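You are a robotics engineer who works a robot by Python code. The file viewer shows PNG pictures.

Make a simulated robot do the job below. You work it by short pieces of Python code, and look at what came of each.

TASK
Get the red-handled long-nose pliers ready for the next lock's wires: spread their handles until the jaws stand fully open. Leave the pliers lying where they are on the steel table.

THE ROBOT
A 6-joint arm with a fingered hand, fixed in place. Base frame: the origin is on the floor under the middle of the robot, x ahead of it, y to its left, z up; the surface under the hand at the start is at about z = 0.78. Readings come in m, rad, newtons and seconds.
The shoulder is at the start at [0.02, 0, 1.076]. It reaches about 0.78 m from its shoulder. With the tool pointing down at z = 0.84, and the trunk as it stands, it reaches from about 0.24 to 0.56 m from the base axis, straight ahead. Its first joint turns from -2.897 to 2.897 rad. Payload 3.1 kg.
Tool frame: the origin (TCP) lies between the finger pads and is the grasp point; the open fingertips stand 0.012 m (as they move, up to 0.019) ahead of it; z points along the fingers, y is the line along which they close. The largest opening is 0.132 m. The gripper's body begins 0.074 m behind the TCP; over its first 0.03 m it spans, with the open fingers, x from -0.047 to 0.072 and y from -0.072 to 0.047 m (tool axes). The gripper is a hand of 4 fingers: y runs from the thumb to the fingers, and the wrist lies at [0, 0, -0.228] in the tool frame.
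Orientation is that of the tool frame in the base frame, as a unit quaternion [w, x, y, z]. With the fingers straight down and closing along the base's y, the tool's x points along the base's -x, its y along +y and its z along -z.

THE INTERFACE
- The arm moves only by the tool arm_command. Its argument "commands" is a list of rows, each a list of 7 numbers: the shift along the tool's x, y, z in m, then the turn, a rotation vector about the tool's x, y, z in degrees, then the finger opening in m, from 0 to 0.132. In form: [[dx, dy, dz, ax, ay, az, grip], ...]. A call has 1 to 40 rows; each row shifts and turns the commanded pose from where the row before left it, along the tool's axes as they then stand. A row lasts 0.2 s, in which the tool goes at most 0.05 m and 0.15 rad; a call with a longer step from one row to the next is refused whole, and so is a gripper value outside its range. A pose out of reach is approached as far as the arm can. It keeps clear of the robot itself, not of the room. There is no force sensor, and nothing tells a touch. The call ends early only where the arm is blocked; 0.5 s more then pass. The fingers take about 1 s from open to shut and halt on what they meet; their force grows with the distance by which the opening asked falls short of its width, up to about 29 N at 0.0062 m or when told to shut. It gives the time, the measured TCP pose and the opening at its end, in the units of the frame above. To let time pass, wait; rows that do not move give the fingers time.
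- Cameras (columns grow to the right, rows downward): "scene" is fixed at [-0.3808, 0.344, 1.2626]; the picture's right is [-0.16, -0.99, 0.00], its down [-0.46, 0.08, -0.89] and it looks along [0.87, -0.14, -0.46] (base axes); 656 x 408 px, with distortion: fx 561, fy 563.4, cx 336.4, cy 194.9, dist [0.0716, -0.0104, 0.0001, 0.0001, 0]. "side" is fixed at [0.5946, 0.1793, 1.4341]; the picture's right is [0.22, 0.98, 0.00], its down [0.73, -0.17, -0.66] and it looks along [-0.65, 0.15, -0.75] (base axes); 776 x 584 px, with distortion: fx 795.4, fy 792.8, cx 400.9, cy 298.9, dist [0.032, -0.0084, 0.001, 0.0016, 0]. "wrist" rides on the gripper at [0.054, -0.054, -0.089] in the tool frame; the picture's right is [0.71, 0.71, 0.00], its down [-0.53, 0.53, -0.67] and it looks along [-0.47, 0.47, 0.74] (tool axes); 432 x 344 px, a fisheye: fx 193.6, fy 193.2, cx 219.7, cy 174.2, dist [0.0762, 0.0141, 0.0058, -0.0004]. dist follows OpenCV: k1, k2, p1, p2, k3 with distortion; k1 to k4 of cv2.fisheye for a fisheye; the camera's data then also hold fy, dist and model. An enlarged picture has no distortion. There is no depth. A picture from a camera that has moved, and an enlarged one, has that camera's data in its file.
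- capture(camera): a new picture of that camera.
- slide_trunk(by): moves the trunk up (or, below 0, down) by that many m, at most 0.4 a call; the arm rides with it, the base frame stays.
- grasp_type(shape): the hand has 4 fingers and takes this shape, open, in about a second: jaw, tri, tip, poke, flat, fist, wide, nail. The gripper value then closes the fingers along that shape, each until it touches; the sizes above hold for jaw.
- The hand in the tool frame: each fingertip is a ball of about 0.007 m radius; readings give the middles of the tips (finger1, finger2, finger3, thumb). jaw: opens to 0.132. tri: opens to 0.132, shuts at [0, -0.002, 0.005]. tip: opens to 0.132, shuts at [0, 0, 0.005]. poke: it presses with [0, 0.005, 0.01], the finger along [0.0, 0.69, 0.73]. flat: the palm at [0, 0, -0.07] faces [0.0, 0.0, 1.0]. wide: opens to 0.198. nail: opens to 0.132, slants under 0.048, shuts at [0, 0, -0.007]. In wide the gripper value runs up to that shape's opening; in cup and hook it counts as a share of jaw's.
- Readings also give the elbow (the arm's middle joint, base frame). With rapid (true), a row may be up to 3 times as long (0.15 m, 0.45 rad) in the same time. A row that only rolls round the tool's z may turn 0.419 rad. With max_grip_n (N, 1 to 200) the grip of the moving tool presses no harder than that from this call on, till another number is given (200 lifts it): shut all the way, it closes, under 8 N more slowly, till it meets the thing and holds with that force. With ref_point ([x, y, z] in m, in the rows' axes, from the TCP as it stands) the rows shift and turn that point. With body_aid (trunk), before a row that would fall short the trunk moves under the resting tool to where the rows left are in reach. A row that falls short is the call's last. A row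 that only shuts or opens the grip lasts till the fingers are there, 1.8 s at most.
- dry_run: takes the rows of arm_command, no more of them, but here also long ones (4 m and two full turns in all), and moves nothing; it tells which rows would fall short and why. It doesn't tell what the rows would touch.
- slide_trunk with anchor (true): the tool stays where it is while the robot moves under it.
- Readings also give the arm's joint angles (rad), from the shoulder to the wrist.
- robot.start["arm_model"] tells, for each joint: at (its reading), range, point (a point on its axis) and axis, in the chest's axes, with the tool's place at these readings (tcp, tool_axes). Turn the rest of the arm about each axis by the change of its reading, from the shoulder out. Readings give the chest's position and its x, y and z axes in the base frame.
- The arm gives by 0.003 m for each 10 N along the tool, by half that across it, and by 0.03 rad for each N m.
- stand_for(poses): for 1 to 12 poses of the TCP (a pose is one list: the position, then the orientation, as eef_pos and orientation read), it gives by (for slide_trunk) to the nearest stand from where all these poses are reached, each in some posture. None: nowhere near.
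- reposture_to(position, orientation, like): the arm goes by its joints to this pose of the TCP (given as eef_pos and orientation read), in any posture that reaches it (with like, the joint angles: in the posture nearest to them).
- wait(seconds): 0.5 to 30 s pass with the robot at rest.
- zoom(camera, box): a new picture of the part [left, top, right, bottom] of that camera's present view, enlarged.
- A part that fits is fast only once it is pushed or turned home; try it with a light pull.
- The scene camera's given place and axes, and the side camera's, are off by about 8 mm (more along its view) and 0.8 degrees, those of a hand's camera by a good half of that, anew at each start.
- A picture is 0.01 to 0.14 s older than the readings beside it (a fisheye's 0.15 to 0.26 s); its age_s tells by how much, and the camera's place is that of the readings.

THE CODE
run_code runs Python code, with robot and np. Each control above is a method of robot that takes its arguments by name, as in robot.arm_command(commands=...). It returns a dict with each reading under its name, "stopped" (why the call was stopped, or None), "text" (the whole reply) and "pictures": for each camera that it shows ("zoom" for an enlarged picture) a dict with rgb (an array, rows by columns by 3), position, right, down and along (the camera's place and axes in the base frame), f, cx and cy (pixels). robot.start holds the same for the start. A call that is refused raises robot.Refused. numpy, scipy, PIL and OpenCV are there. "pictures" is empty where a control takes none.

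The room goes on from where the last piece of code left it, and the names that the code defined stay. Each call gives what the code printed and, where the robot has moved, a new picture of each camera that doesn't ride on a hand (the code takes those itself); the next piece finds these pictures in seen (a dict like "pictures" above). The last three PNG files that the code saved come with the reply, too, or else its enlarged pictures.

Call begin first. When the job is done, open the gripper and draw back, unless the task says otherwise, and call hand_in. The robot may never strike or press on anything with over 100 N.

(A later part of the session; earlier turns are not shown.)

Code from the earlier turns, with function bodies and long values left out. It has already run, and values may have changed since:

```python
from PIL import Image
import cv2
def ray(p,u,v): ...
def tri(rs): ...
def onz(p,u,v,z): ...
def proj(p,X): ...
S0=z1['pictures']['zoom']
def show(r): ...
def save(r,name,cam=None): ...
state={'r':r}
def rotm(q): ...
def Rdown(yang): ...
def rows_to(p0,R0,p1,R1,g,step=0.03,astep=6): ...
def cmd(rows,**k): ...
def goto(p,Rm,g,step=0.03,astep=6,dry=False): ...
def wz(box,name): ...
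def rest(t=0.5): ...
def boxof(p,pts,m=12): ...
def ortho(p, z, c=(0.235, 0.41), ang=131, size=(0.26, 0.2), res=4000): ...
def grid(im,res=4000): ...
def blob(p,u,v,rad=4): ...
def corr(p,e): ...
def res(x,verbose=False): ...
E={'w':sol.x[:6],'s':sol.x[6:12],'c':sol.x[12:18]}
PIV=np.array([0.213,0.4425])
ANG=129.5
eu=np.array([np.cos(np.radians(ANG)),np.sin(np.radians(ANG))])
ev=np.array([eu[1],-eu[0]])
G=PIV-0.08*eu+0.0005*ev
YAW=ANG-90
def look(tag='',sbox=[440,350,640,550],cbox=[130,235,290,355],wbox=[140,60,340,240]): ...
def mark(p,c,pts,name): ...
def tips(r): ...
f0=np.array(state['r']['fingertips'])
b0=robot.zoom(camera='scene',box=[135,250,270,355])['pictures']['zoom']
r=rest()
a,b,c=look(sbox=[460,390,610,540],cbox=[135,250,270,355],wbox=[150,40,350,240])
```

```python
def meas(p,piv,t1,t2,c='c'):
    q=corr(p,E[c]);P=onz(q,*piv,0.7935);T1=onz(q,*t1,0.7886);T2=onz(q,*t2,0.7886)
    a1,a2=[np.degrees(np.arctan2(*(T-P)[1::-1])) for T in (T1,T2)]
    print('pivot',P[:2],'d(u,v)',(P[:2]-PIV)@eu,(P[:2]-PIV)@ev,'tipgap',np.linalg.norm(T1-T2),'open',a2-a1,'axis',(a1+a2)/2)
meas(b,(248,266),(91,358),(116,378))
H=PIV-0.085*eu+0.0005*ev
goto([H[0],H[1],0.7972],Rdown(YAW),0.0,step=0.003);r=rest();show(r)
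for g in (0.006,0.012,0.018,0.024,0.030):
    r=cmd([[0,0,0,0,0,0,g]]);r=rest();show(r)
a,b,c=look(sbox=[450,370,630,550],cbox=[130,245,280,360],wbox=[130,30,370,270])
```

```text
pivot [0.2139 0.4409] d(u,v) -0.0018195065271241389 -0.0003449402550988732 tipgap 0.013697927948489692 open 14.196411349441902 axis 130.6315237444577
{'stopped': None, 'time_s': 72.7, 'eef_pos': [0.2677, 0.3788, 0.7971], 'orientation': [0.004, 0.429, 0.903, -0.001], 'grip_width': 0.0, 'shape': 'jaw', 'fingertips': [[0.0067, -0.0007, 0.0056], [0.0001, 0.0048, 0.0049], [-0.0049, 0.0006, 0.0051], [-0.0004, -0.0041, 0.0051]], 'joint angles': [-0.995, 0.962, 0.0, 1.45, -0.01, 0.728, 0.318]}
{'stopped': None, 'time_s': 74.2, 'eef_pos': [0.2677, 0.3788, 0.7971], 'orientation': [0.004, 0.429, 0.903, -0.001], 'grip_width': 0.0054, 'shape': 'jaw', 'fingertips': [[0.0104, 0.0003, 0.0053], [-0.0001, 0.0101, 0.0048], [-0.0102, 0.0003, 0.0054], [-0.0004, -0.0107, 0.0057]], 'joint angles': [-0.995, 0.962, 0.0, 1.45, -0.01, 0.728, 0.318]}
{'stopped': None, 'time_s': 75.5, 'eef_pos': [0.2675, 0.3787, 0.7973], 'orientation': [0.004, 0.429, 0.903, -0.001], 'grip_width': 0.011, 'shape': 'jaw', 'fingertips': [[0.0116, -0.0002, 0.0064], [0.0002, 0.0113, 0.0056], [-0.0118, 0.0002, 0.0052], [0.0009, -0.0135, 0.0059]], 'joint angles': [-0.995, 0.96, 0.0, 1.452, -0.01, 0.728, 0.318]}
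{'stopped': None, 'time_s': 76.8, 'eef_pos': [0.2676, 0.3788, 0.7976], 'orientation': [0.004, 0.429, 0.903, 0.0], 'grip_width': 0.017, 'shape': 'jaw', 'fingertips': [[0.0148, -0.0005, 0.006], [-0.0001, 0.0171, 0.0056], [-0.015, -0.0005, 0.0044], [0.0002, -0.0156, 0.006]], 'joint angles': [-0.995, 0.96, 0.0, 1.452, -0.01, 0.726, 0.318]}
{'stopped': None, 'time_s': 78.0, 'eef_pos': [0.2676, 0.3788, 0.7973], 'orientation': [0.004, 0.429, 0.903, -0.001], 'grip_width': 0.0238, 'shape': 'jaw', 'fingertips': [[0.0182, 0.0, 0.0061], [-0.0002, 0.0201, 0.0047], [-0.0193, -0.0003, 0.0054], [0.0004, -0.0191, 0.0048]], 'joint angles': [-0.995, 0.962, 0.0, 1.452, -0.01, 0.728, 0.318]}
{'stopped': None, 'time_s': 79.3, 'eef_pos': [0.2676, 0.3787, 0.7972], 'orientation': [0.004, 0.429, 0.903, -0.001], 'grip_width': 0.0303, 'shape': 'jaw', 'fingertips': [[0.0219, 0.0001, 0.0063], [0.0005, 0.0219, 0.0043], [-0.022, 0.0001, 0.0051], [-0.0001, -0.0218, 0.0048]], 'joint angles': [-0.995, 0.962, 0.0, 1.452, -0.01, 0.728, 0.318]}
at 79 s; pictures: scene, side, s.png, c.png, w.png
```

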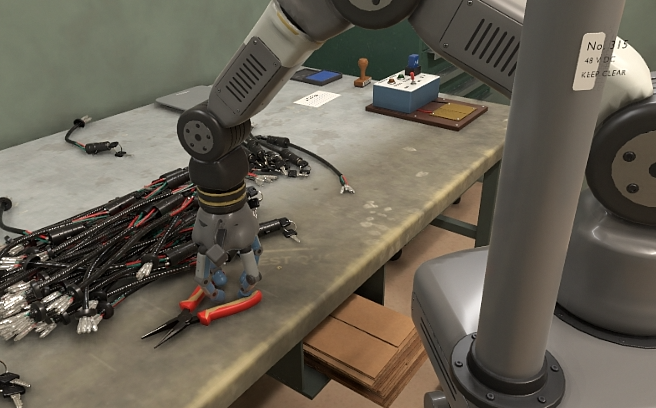

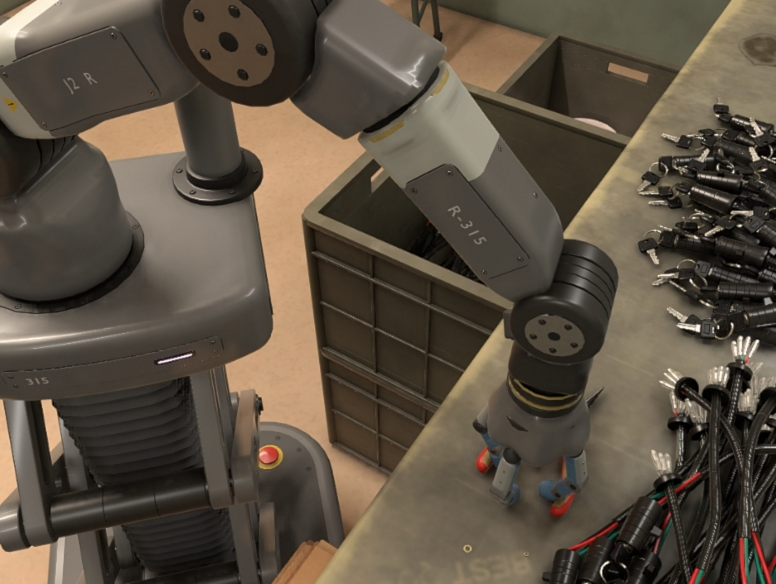

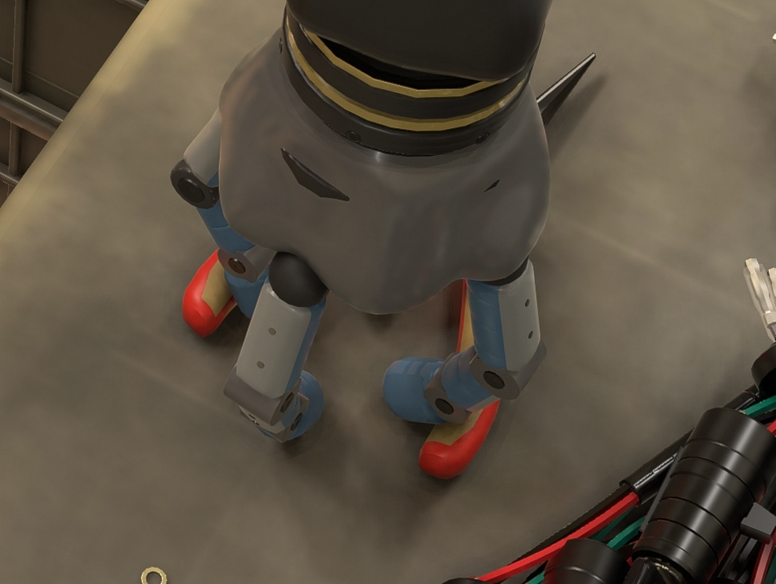

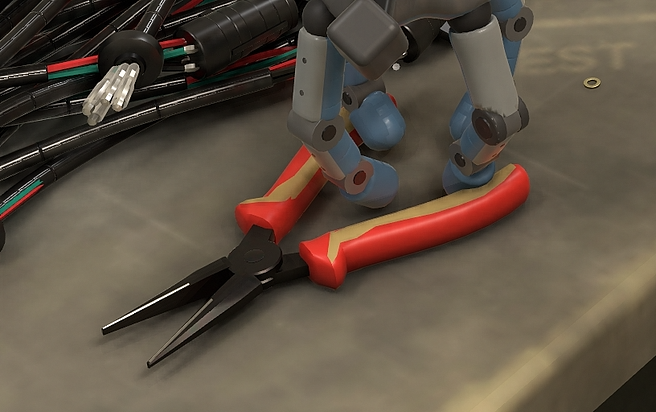

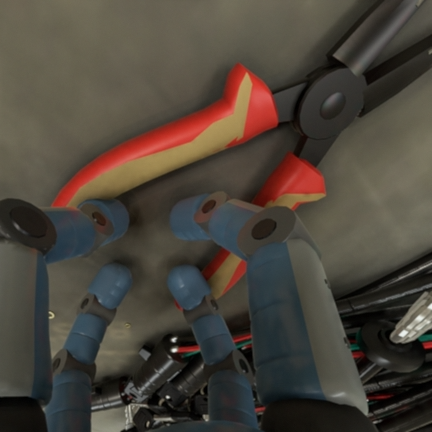

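```python
meas(b,(254,256),(103,331),(149,364))
for g in (0.036,0.042,0.048):
    r=cmd([[0.0007,0,0,0,0,0,g]]);r=rest();show(r)
    if g-r['grip_width']>0.003:break
a,b,c=look(sbox=[450,370,630,550],cbox=[130,245,280,360],wbox=[130,30,370,270])
```

```text
pivot [0.2161 0.4382] d(u,v) -0.005287856798860384 -0.0003635871738549941 tipgap 0.02610373982605232 open 27.149940647705904 axis 130.96357604177638
{'stopped': None, 'time_s': 80.4, 'eef_pos': [0.2676, 0.3788, 0.7972], 'orientation': [0.004, 0.429, 0.903, -0.001], 'grip_width': 0.0368, 'shape': 'jaw', 'fingertips': [[0.0244, 0.0001, 0.005], [-0.0003, 0.0261, 0.0054], [-0.0243, 0.0, 0.005], [-0.0002, -0.0249, 0.0056]], 'joint angles': [-0.995, 0.962, 0.0, 1.45, -0.01, 0.728, 0.318]}
{'stopped': None, 'time_s': 81.5, 'eef_pos': [0.265, 0.3788, 0.7977], 'orientation': [0.004, 0.429, 0.903, -0.001], 'grip_width': 0.0411, 'shape': 'jaw', 'fingertips': [[0.0284, 0.0002, 0.0048], [0.0001, 0.0278, 0.0052], [-0.028, 0.0001, 0.0048], [0.0007, -0.0269, 0.0054]], 'joint angles': [-0.997, 0.96, 0.0, 1.452, -0.01, 0.726, 0.319]}
{'stopped': None, 'time_s': 82.8, 'eef_pos': [0.2667, 0.3793, 0.797], 'orientation': [0.004, 0.429, 0.903, -0.001], 'grip_width': 0.0475, 'shape': 'jaw', 'fingertips': [[0.0296, 0.0001, 0.0063], [-0.0003, 0.0308, 0.0053], [-0.0308, 0.0007, 0.0066], [-0.0003, -0.0314, 0.0049]], 'joint angles': [-0.998, 0.963, 0.0, 1.449, -0.01, 0.728, 0.321]}
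at 83 s; pictures: scene, side, s.png, c.png, w.png
```

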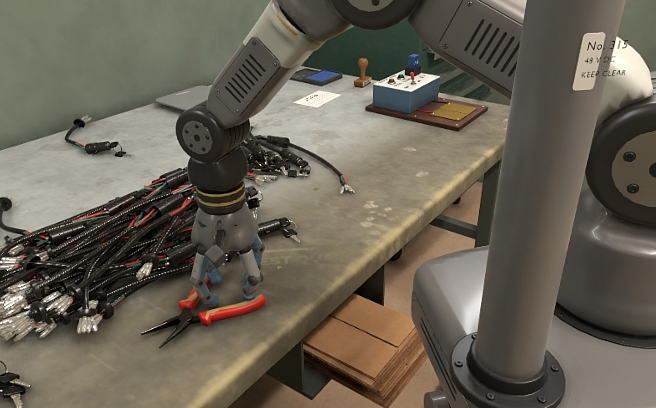

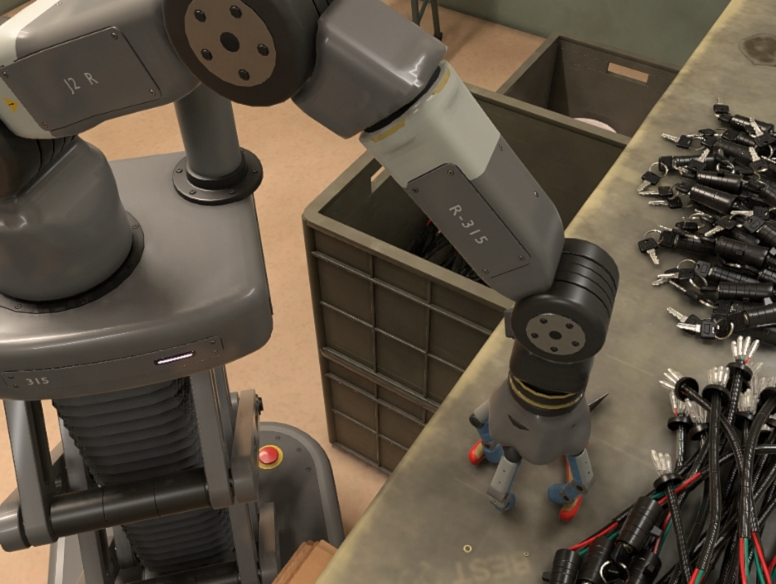

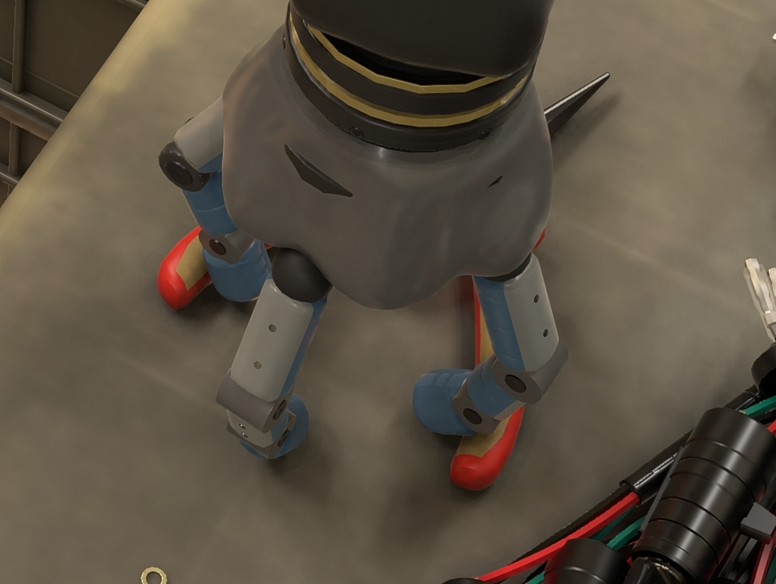

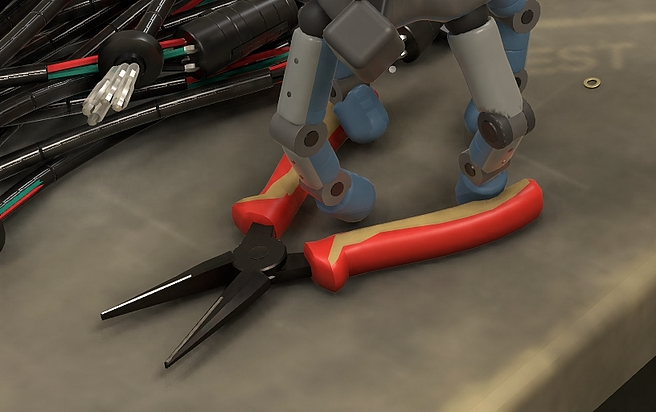

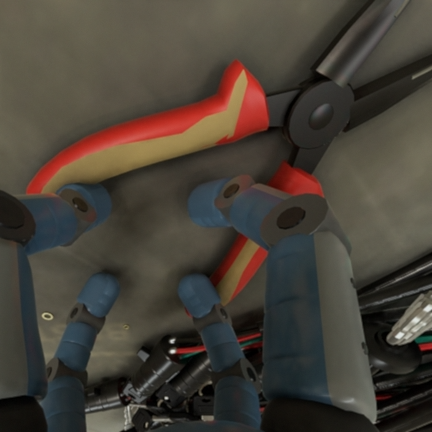

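```python
meas(b,(258,253),(102,316),(167,364))
def jaws(verbose=True):
    p=robot.zoom(camera='scene',box=[130,245,280,360])['pictures']['zoom']
    q=corr(p,E['c']);res_=4000
    im=ortho(q,0.7886,c=PIV,ang=ANG,size=(0.14,0.12),res=res_)
    m=(im.astype(float).mean(-1)<52).astype('u1');m=cv2.morphologyEx(m,cv2.MORPH_CLOSE,np.ones((5,5),'u1'))
    Hh,Ww=m.shape;m[:,:Ww//2-20]=0
    n,lab=cv2.connectedComponents(m);l=np.bincount(lab[Hh//2-20:Hh//2+20,Ww//2-20:Ww//2+20].ravel(),minlength=2)[1:].argmax()+1
    yy,xx=np.nonzero(lab==l);u=(xx-Ww/2)/res_;v=(yy-Hh/2)/res_;T=[]
    for s in(-1,1):
        k=s*v>0.004;d=np.hypot(u[k]+0.006,v[k]);j=d>d.max()-0.001;T.append(np.array([u[k][j].mean(),v[k][j].mean()]))
    gap=np.linalg.norm(T[0]-T[1]);print('  jaw tips',T,'gap %.4f angle %.1f'%(gap,2*np.degrees(np.arcsin(gap/2/0.0555))))
    return gap,p
gap,_=jaws()
for g in (0.052,0.056,0.060):
    r=cmd([[0.0007,0,0,0,0,0,g]]);r=rest();show(r);g2,_=jaws()
    if g-r['grip_width']>0.003 or g2-gap<0.0006:break
    gap=g2
a,b,c=look(sbox=[450,370,630,550],cbox=[130,245,280,360],wbox=[130,30,370,270])
```

```text
pivot [0.2175 0.4369] d(u,v) -0.007216200547616467 -7.282377703313268e-05 tipgap 0.03767510250625126 open 39.843556969892504 axis 130.08673684634095
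  jaw tips [array([ 0.0451, -0.0202]), array([0.0454, 0.0178])] gap 0.0381 angle 40.1
{'stopped': None, 'time_s': 83.9, 'eef_pos': [0.2664, 0.3793, 0.7971], 'orientation': [0.004, 0.429, 0.903, 0.0], 'grip_width': 0.0492, 'shape': 'jaw', 'fingertips': [[0.0314, -0.0004, 0.0054], [-0.0003, 0.0316, 0.0053], [-0.0321, 0.0005, 0.0052], [-0.0003, -0.0314, 0.0049]], 'joint angles': [-1.0, 0.962, 0.0, 1.45, -0.01, 0.728, 0.323]}
  jaw tips [array([ 0.0452, -0.0204]), array([0.0456, 0.0178])] gap 0.0382 angle 40.3
at 84 s; pictures: scene, side, s.png, c.png, w.png
```

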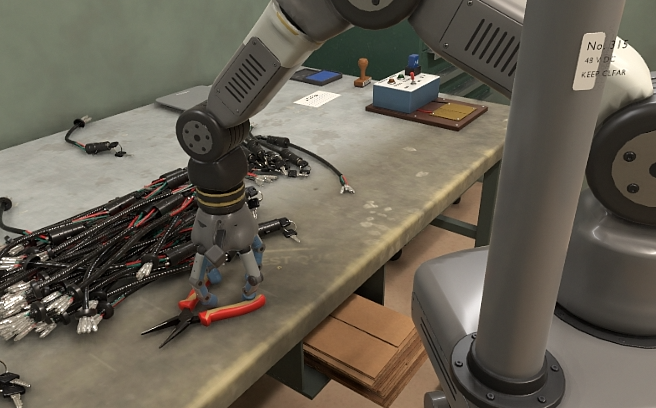

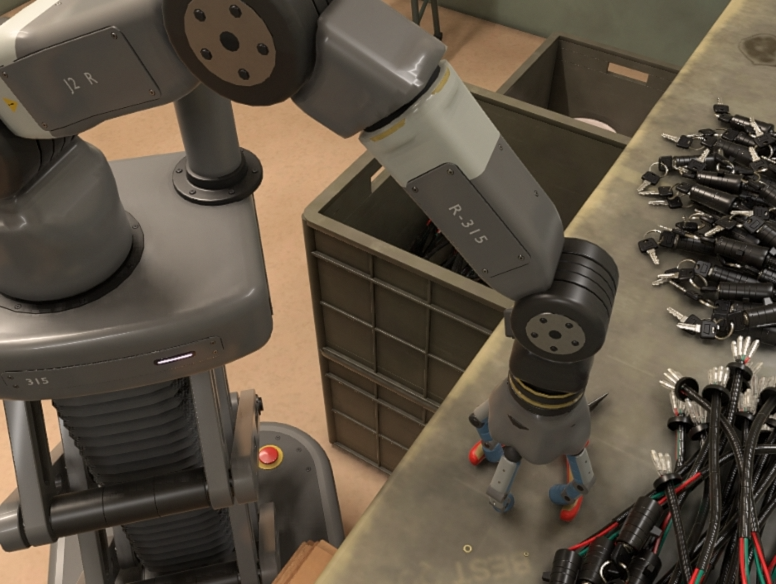

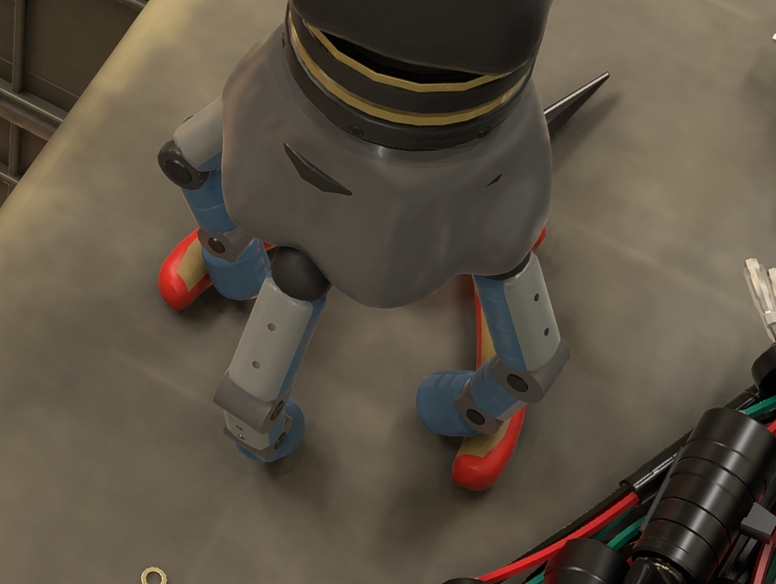

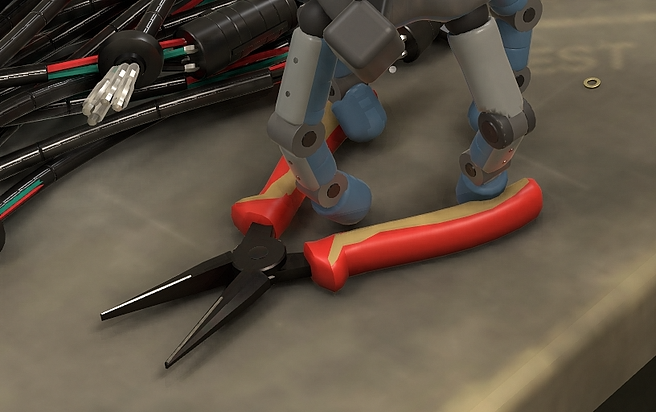

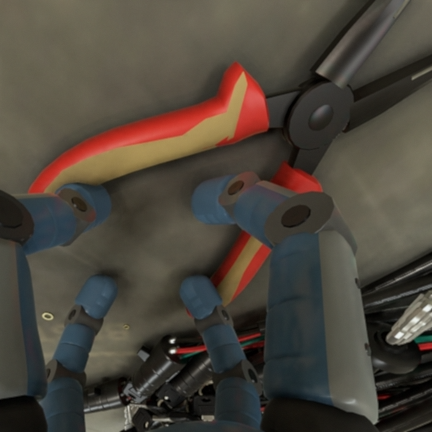

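```python
for g in (0.056,0.060):
    r=cmd([[0,0,0,0,0,0,g]]);r=rest(1);show(r);g2,_=jaws()
a,b,c=look(sbox=[450,370,630,550],cbox=[130,245,280,360],wbox=[130,30,370,270])
```

```text
{'stopped': None, 'time_s': 85.8, 'eef_pos': [0.2666, 0.3796, 0.7976], 'orientation': [0.005, 0.429, 0.903, 0.002], 'grip_width': 0.0541, 'shape': 'jaw', 'fingertips': [[0.0336, -0.0002, 0.0058], [-0.0003, 0.0316, 0.0053], [-0.0345, 0.0008, 0.0058], [-0.0005, -0.0328, 0.0049]], 'joint angles': [-1.0, 0.96, 0.0, 1.452, -0.012, 0.724, 0.325]}
  jaw tips [array([ 0.0458, -0.02  ]), array([0.0459, 0.0183])] gap 0.0383 angle 40.4
{'stopped': None, 'time_s': 87.9, 'eef_pos': [0.2666, 0.3797, 0.7977], 'orientation': [0.007, 0.429, 0.903, 0.003], 'grip_width': 0.0584, 'shape': 'jaw', 'fingertips': [[0.0371, 0.0002, 0.0058], [0.0, 0.0327, 0.0046], [-0.0361, 0.0001, 0.0061], [0.0, -0.034, 0.0042]], 'joint angles': [-1.0, 0.958, 0.0, 1.454, -0.014, 0.721, 0.326]}
  jaw tips [array([ 0.0462, -0.0196]), array([0.0463, 0.0186])] gap 0.0382 angle 40.3
at 88 s; pictures: scene, side, s.png, c.png, w.png
```

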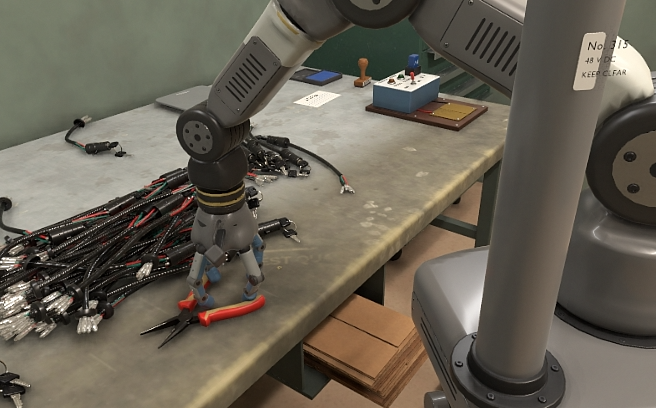

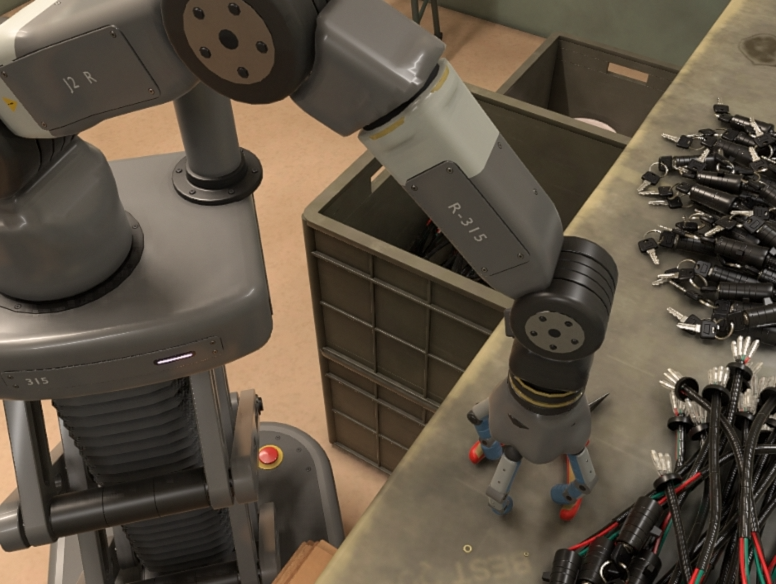

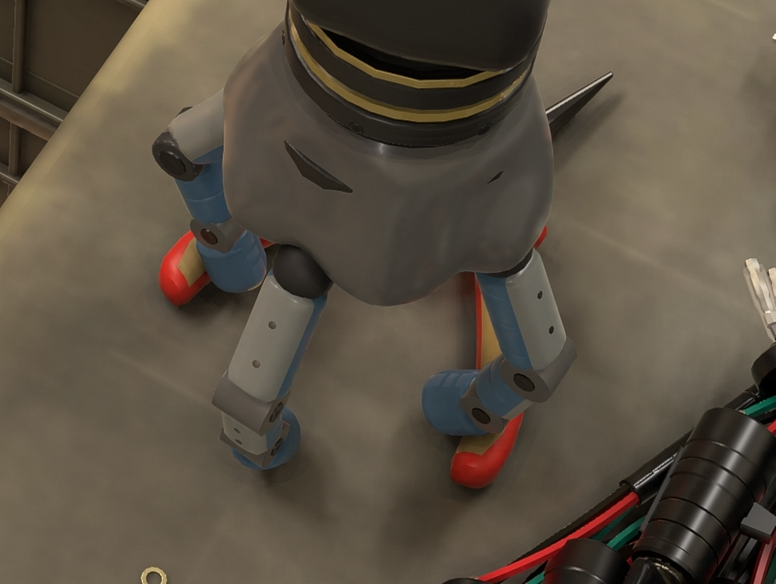

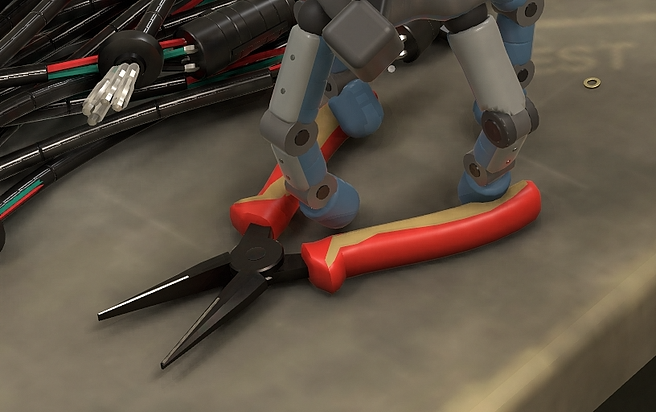

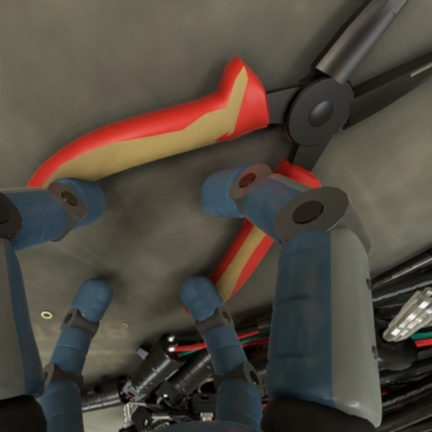

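```python
for g in (0.055,0.050,0.044,0.034,0.022):
    r=cmd([[0,0,0,0,0,0,g]]);r=rest();print(g,r['grip_width'],r['fingertips']);jaws()
r=cmd([[0,0,-0.008,0,0,0,0.022]]*4+[[0,0,-0.02,0,0,0,0.022]]*4);r=rest();show(r);jaws()
goto([0.2921,0.257,1.0131],Rdown(90),0.022)
r=cmd([[0,0,0,0,0,0,0.132]]);r=rest(3);show(r)
g2,p=jaws();Image.fromarray(p['rgb']).save('c.png')
s=robot.zoom(camera='side',box=[450,360,640,540])['pictures']['zoom'];Image.fromarray(s['rgb']).save('s.png')
o1=ortho(corr(S0,E['s']),0.791,c=PIV-0.025*eu,ang=ANG,size=(0.19,0.13));o2=ortho(corr(s,E['s']),0.791,c=PIV-0.025*eu,ang=ANG,size=(0.19,0.13))
Image.fromarray(np.hstack([grid(o1),grid(o2)])).save('o.png')
```

```text
0.055 0.0543 [[0.0337, -0.0005, 0.006], [0.0, 0.0306, 0.0049], [-0.0346, -0.0002, 0.005], [0.0003, -0.0325, 0.0053]]
  jaw tips [array([ 0.0464, -0.0194]), array([0.0463, 0.0188])] gap 0.0382 angle 40.2
0.05 0.0488 [[0.0311, 0.0008, 0.0048], [0.0001, 0.0305, 0.0058], [-0.0323, 0.0003, 0.0049], [0.0003, -0.0325, 0.0053]]
  jaw tips [array([ 0.0463, -0.0195]), array([0.0463, 0.0187])] gap 0.0382 angle 40.2
0.044 0.0438 [[0.0282, 0.0007, 0.0049], [0.0, 0.0283, 0.0054], [-0.0274, 0.0003, 0.0052], [-0.0008, -0.0292, 0.0057]]
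  jaw tips [array([ 0.0463, -0.0195]), array([0.0463, 0.0187])] gap 0.0382 angle 40.2
0.034 0.0347 [[0.0236, 0.0, 0.0046], [-0.0002, 0.0231, 0.005], [-0.0229, 0.0, 0.0051], [0.0006, -0.0245, 0.0056]]
  jaw tips [array([ 0.0463, -0.0195]), array([0.0463, 0.0187])] gap 0.0382 angle 40.2
0.022 0.0216 [[0.017, 0.0002, 0.0054], [0.0, 0.0166, 0.005], [-0.0178, 0.0002, 0.0048], [-0.0008, -0.0184, 0.0049]]
  jaw tips [array([ 0.0463, -0.0195]), array([0.0463, 0.0187])] gap 0.0382 angle 40.2
{'stopped': None, 'time_s': 97.8, 'eef_pos': [0.2651, 0.38, 0.9091], 'orientation': [0.004, 0.428, 0.904, -0.001], 'grip_width': 0.0221, 'shape': 'jaw', 'fingertips': [[0.0186, 0.0009, 0.0049], [0.0, 0.0166, 0.005], [-0.0178, 0.0002, 0.0048], [-0.0008, -0.0184, 0.0049]], 'joint angles': [-1.002, 0.717, 0.0, 1.443, -0.009, 0.979, 0.321]}
  jaw tips [array([ 0.0463, -0.0195]), array([0.0463, 0.0187])] gap 0.0382 angle 40.2
{'stopped': None, 'time_s': 104.1, 'eef_pos': [0.2918, 0.2576, 1.0111], 'orientation': [-0.002, -0.001, 1.0, 0.001], 'grip_width': 0.1314, 'shape': 'jaw', 'fingertips': [[0.0713, 0.0002, 0.0046], [0.0006, 0.0718, 0.0053], [-0.0727, -0.0009, 0.0054], [0.0005, -0.073, 0.0048]], 'joint angles': [-0.752, 0.304, 0.0, 1.714, 0.003, 1.124, -0.822]}
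  jaw tips [array([ 0.0463, -0.0195]), array([0.0463, 0.0187])] gap 0.0382 angle 40.2
at 104 s; pictures: scene, side, c.png, s.png, o.png
```

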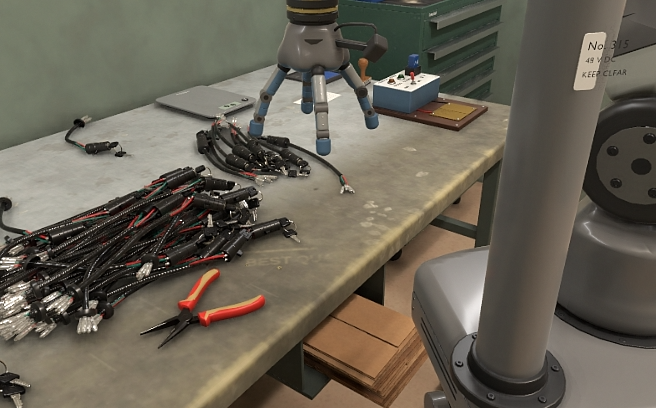

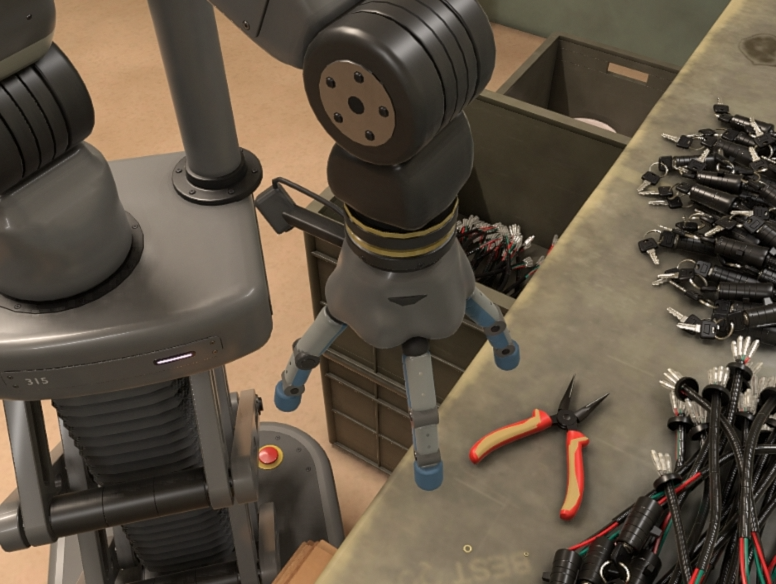

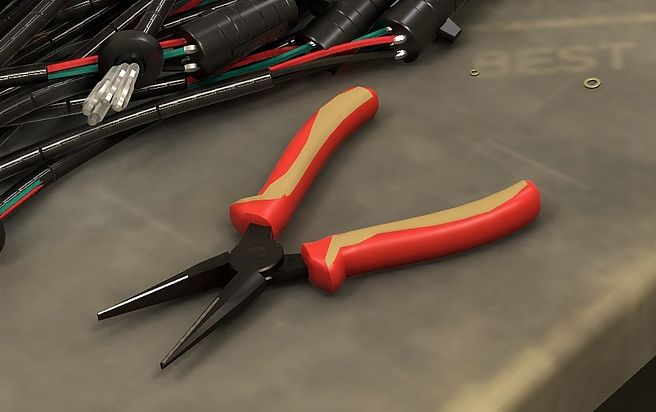

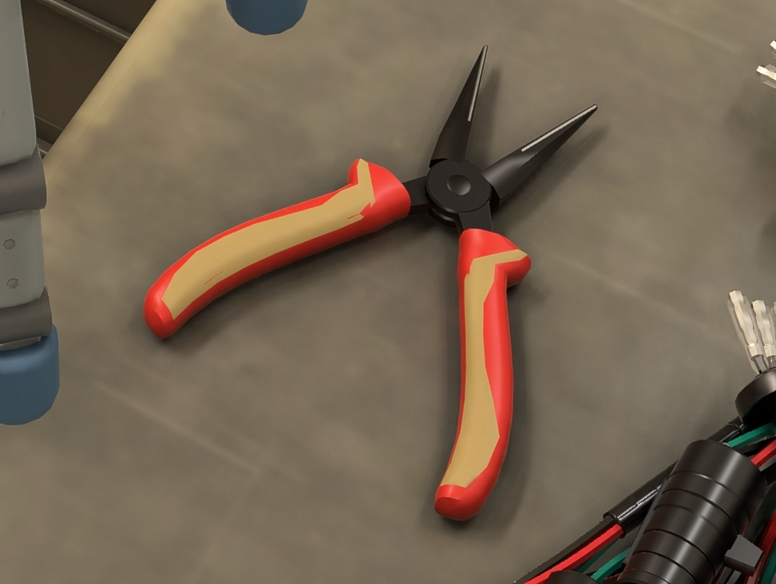

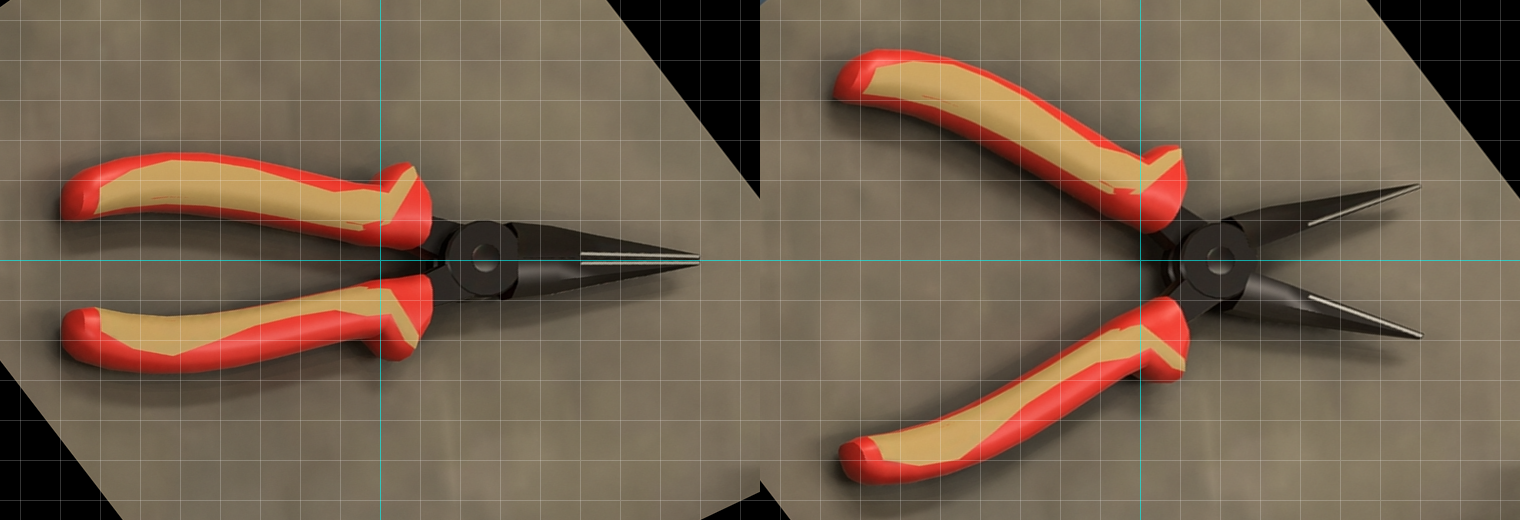

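Request:
hand_in()

```text
Handed in.
```

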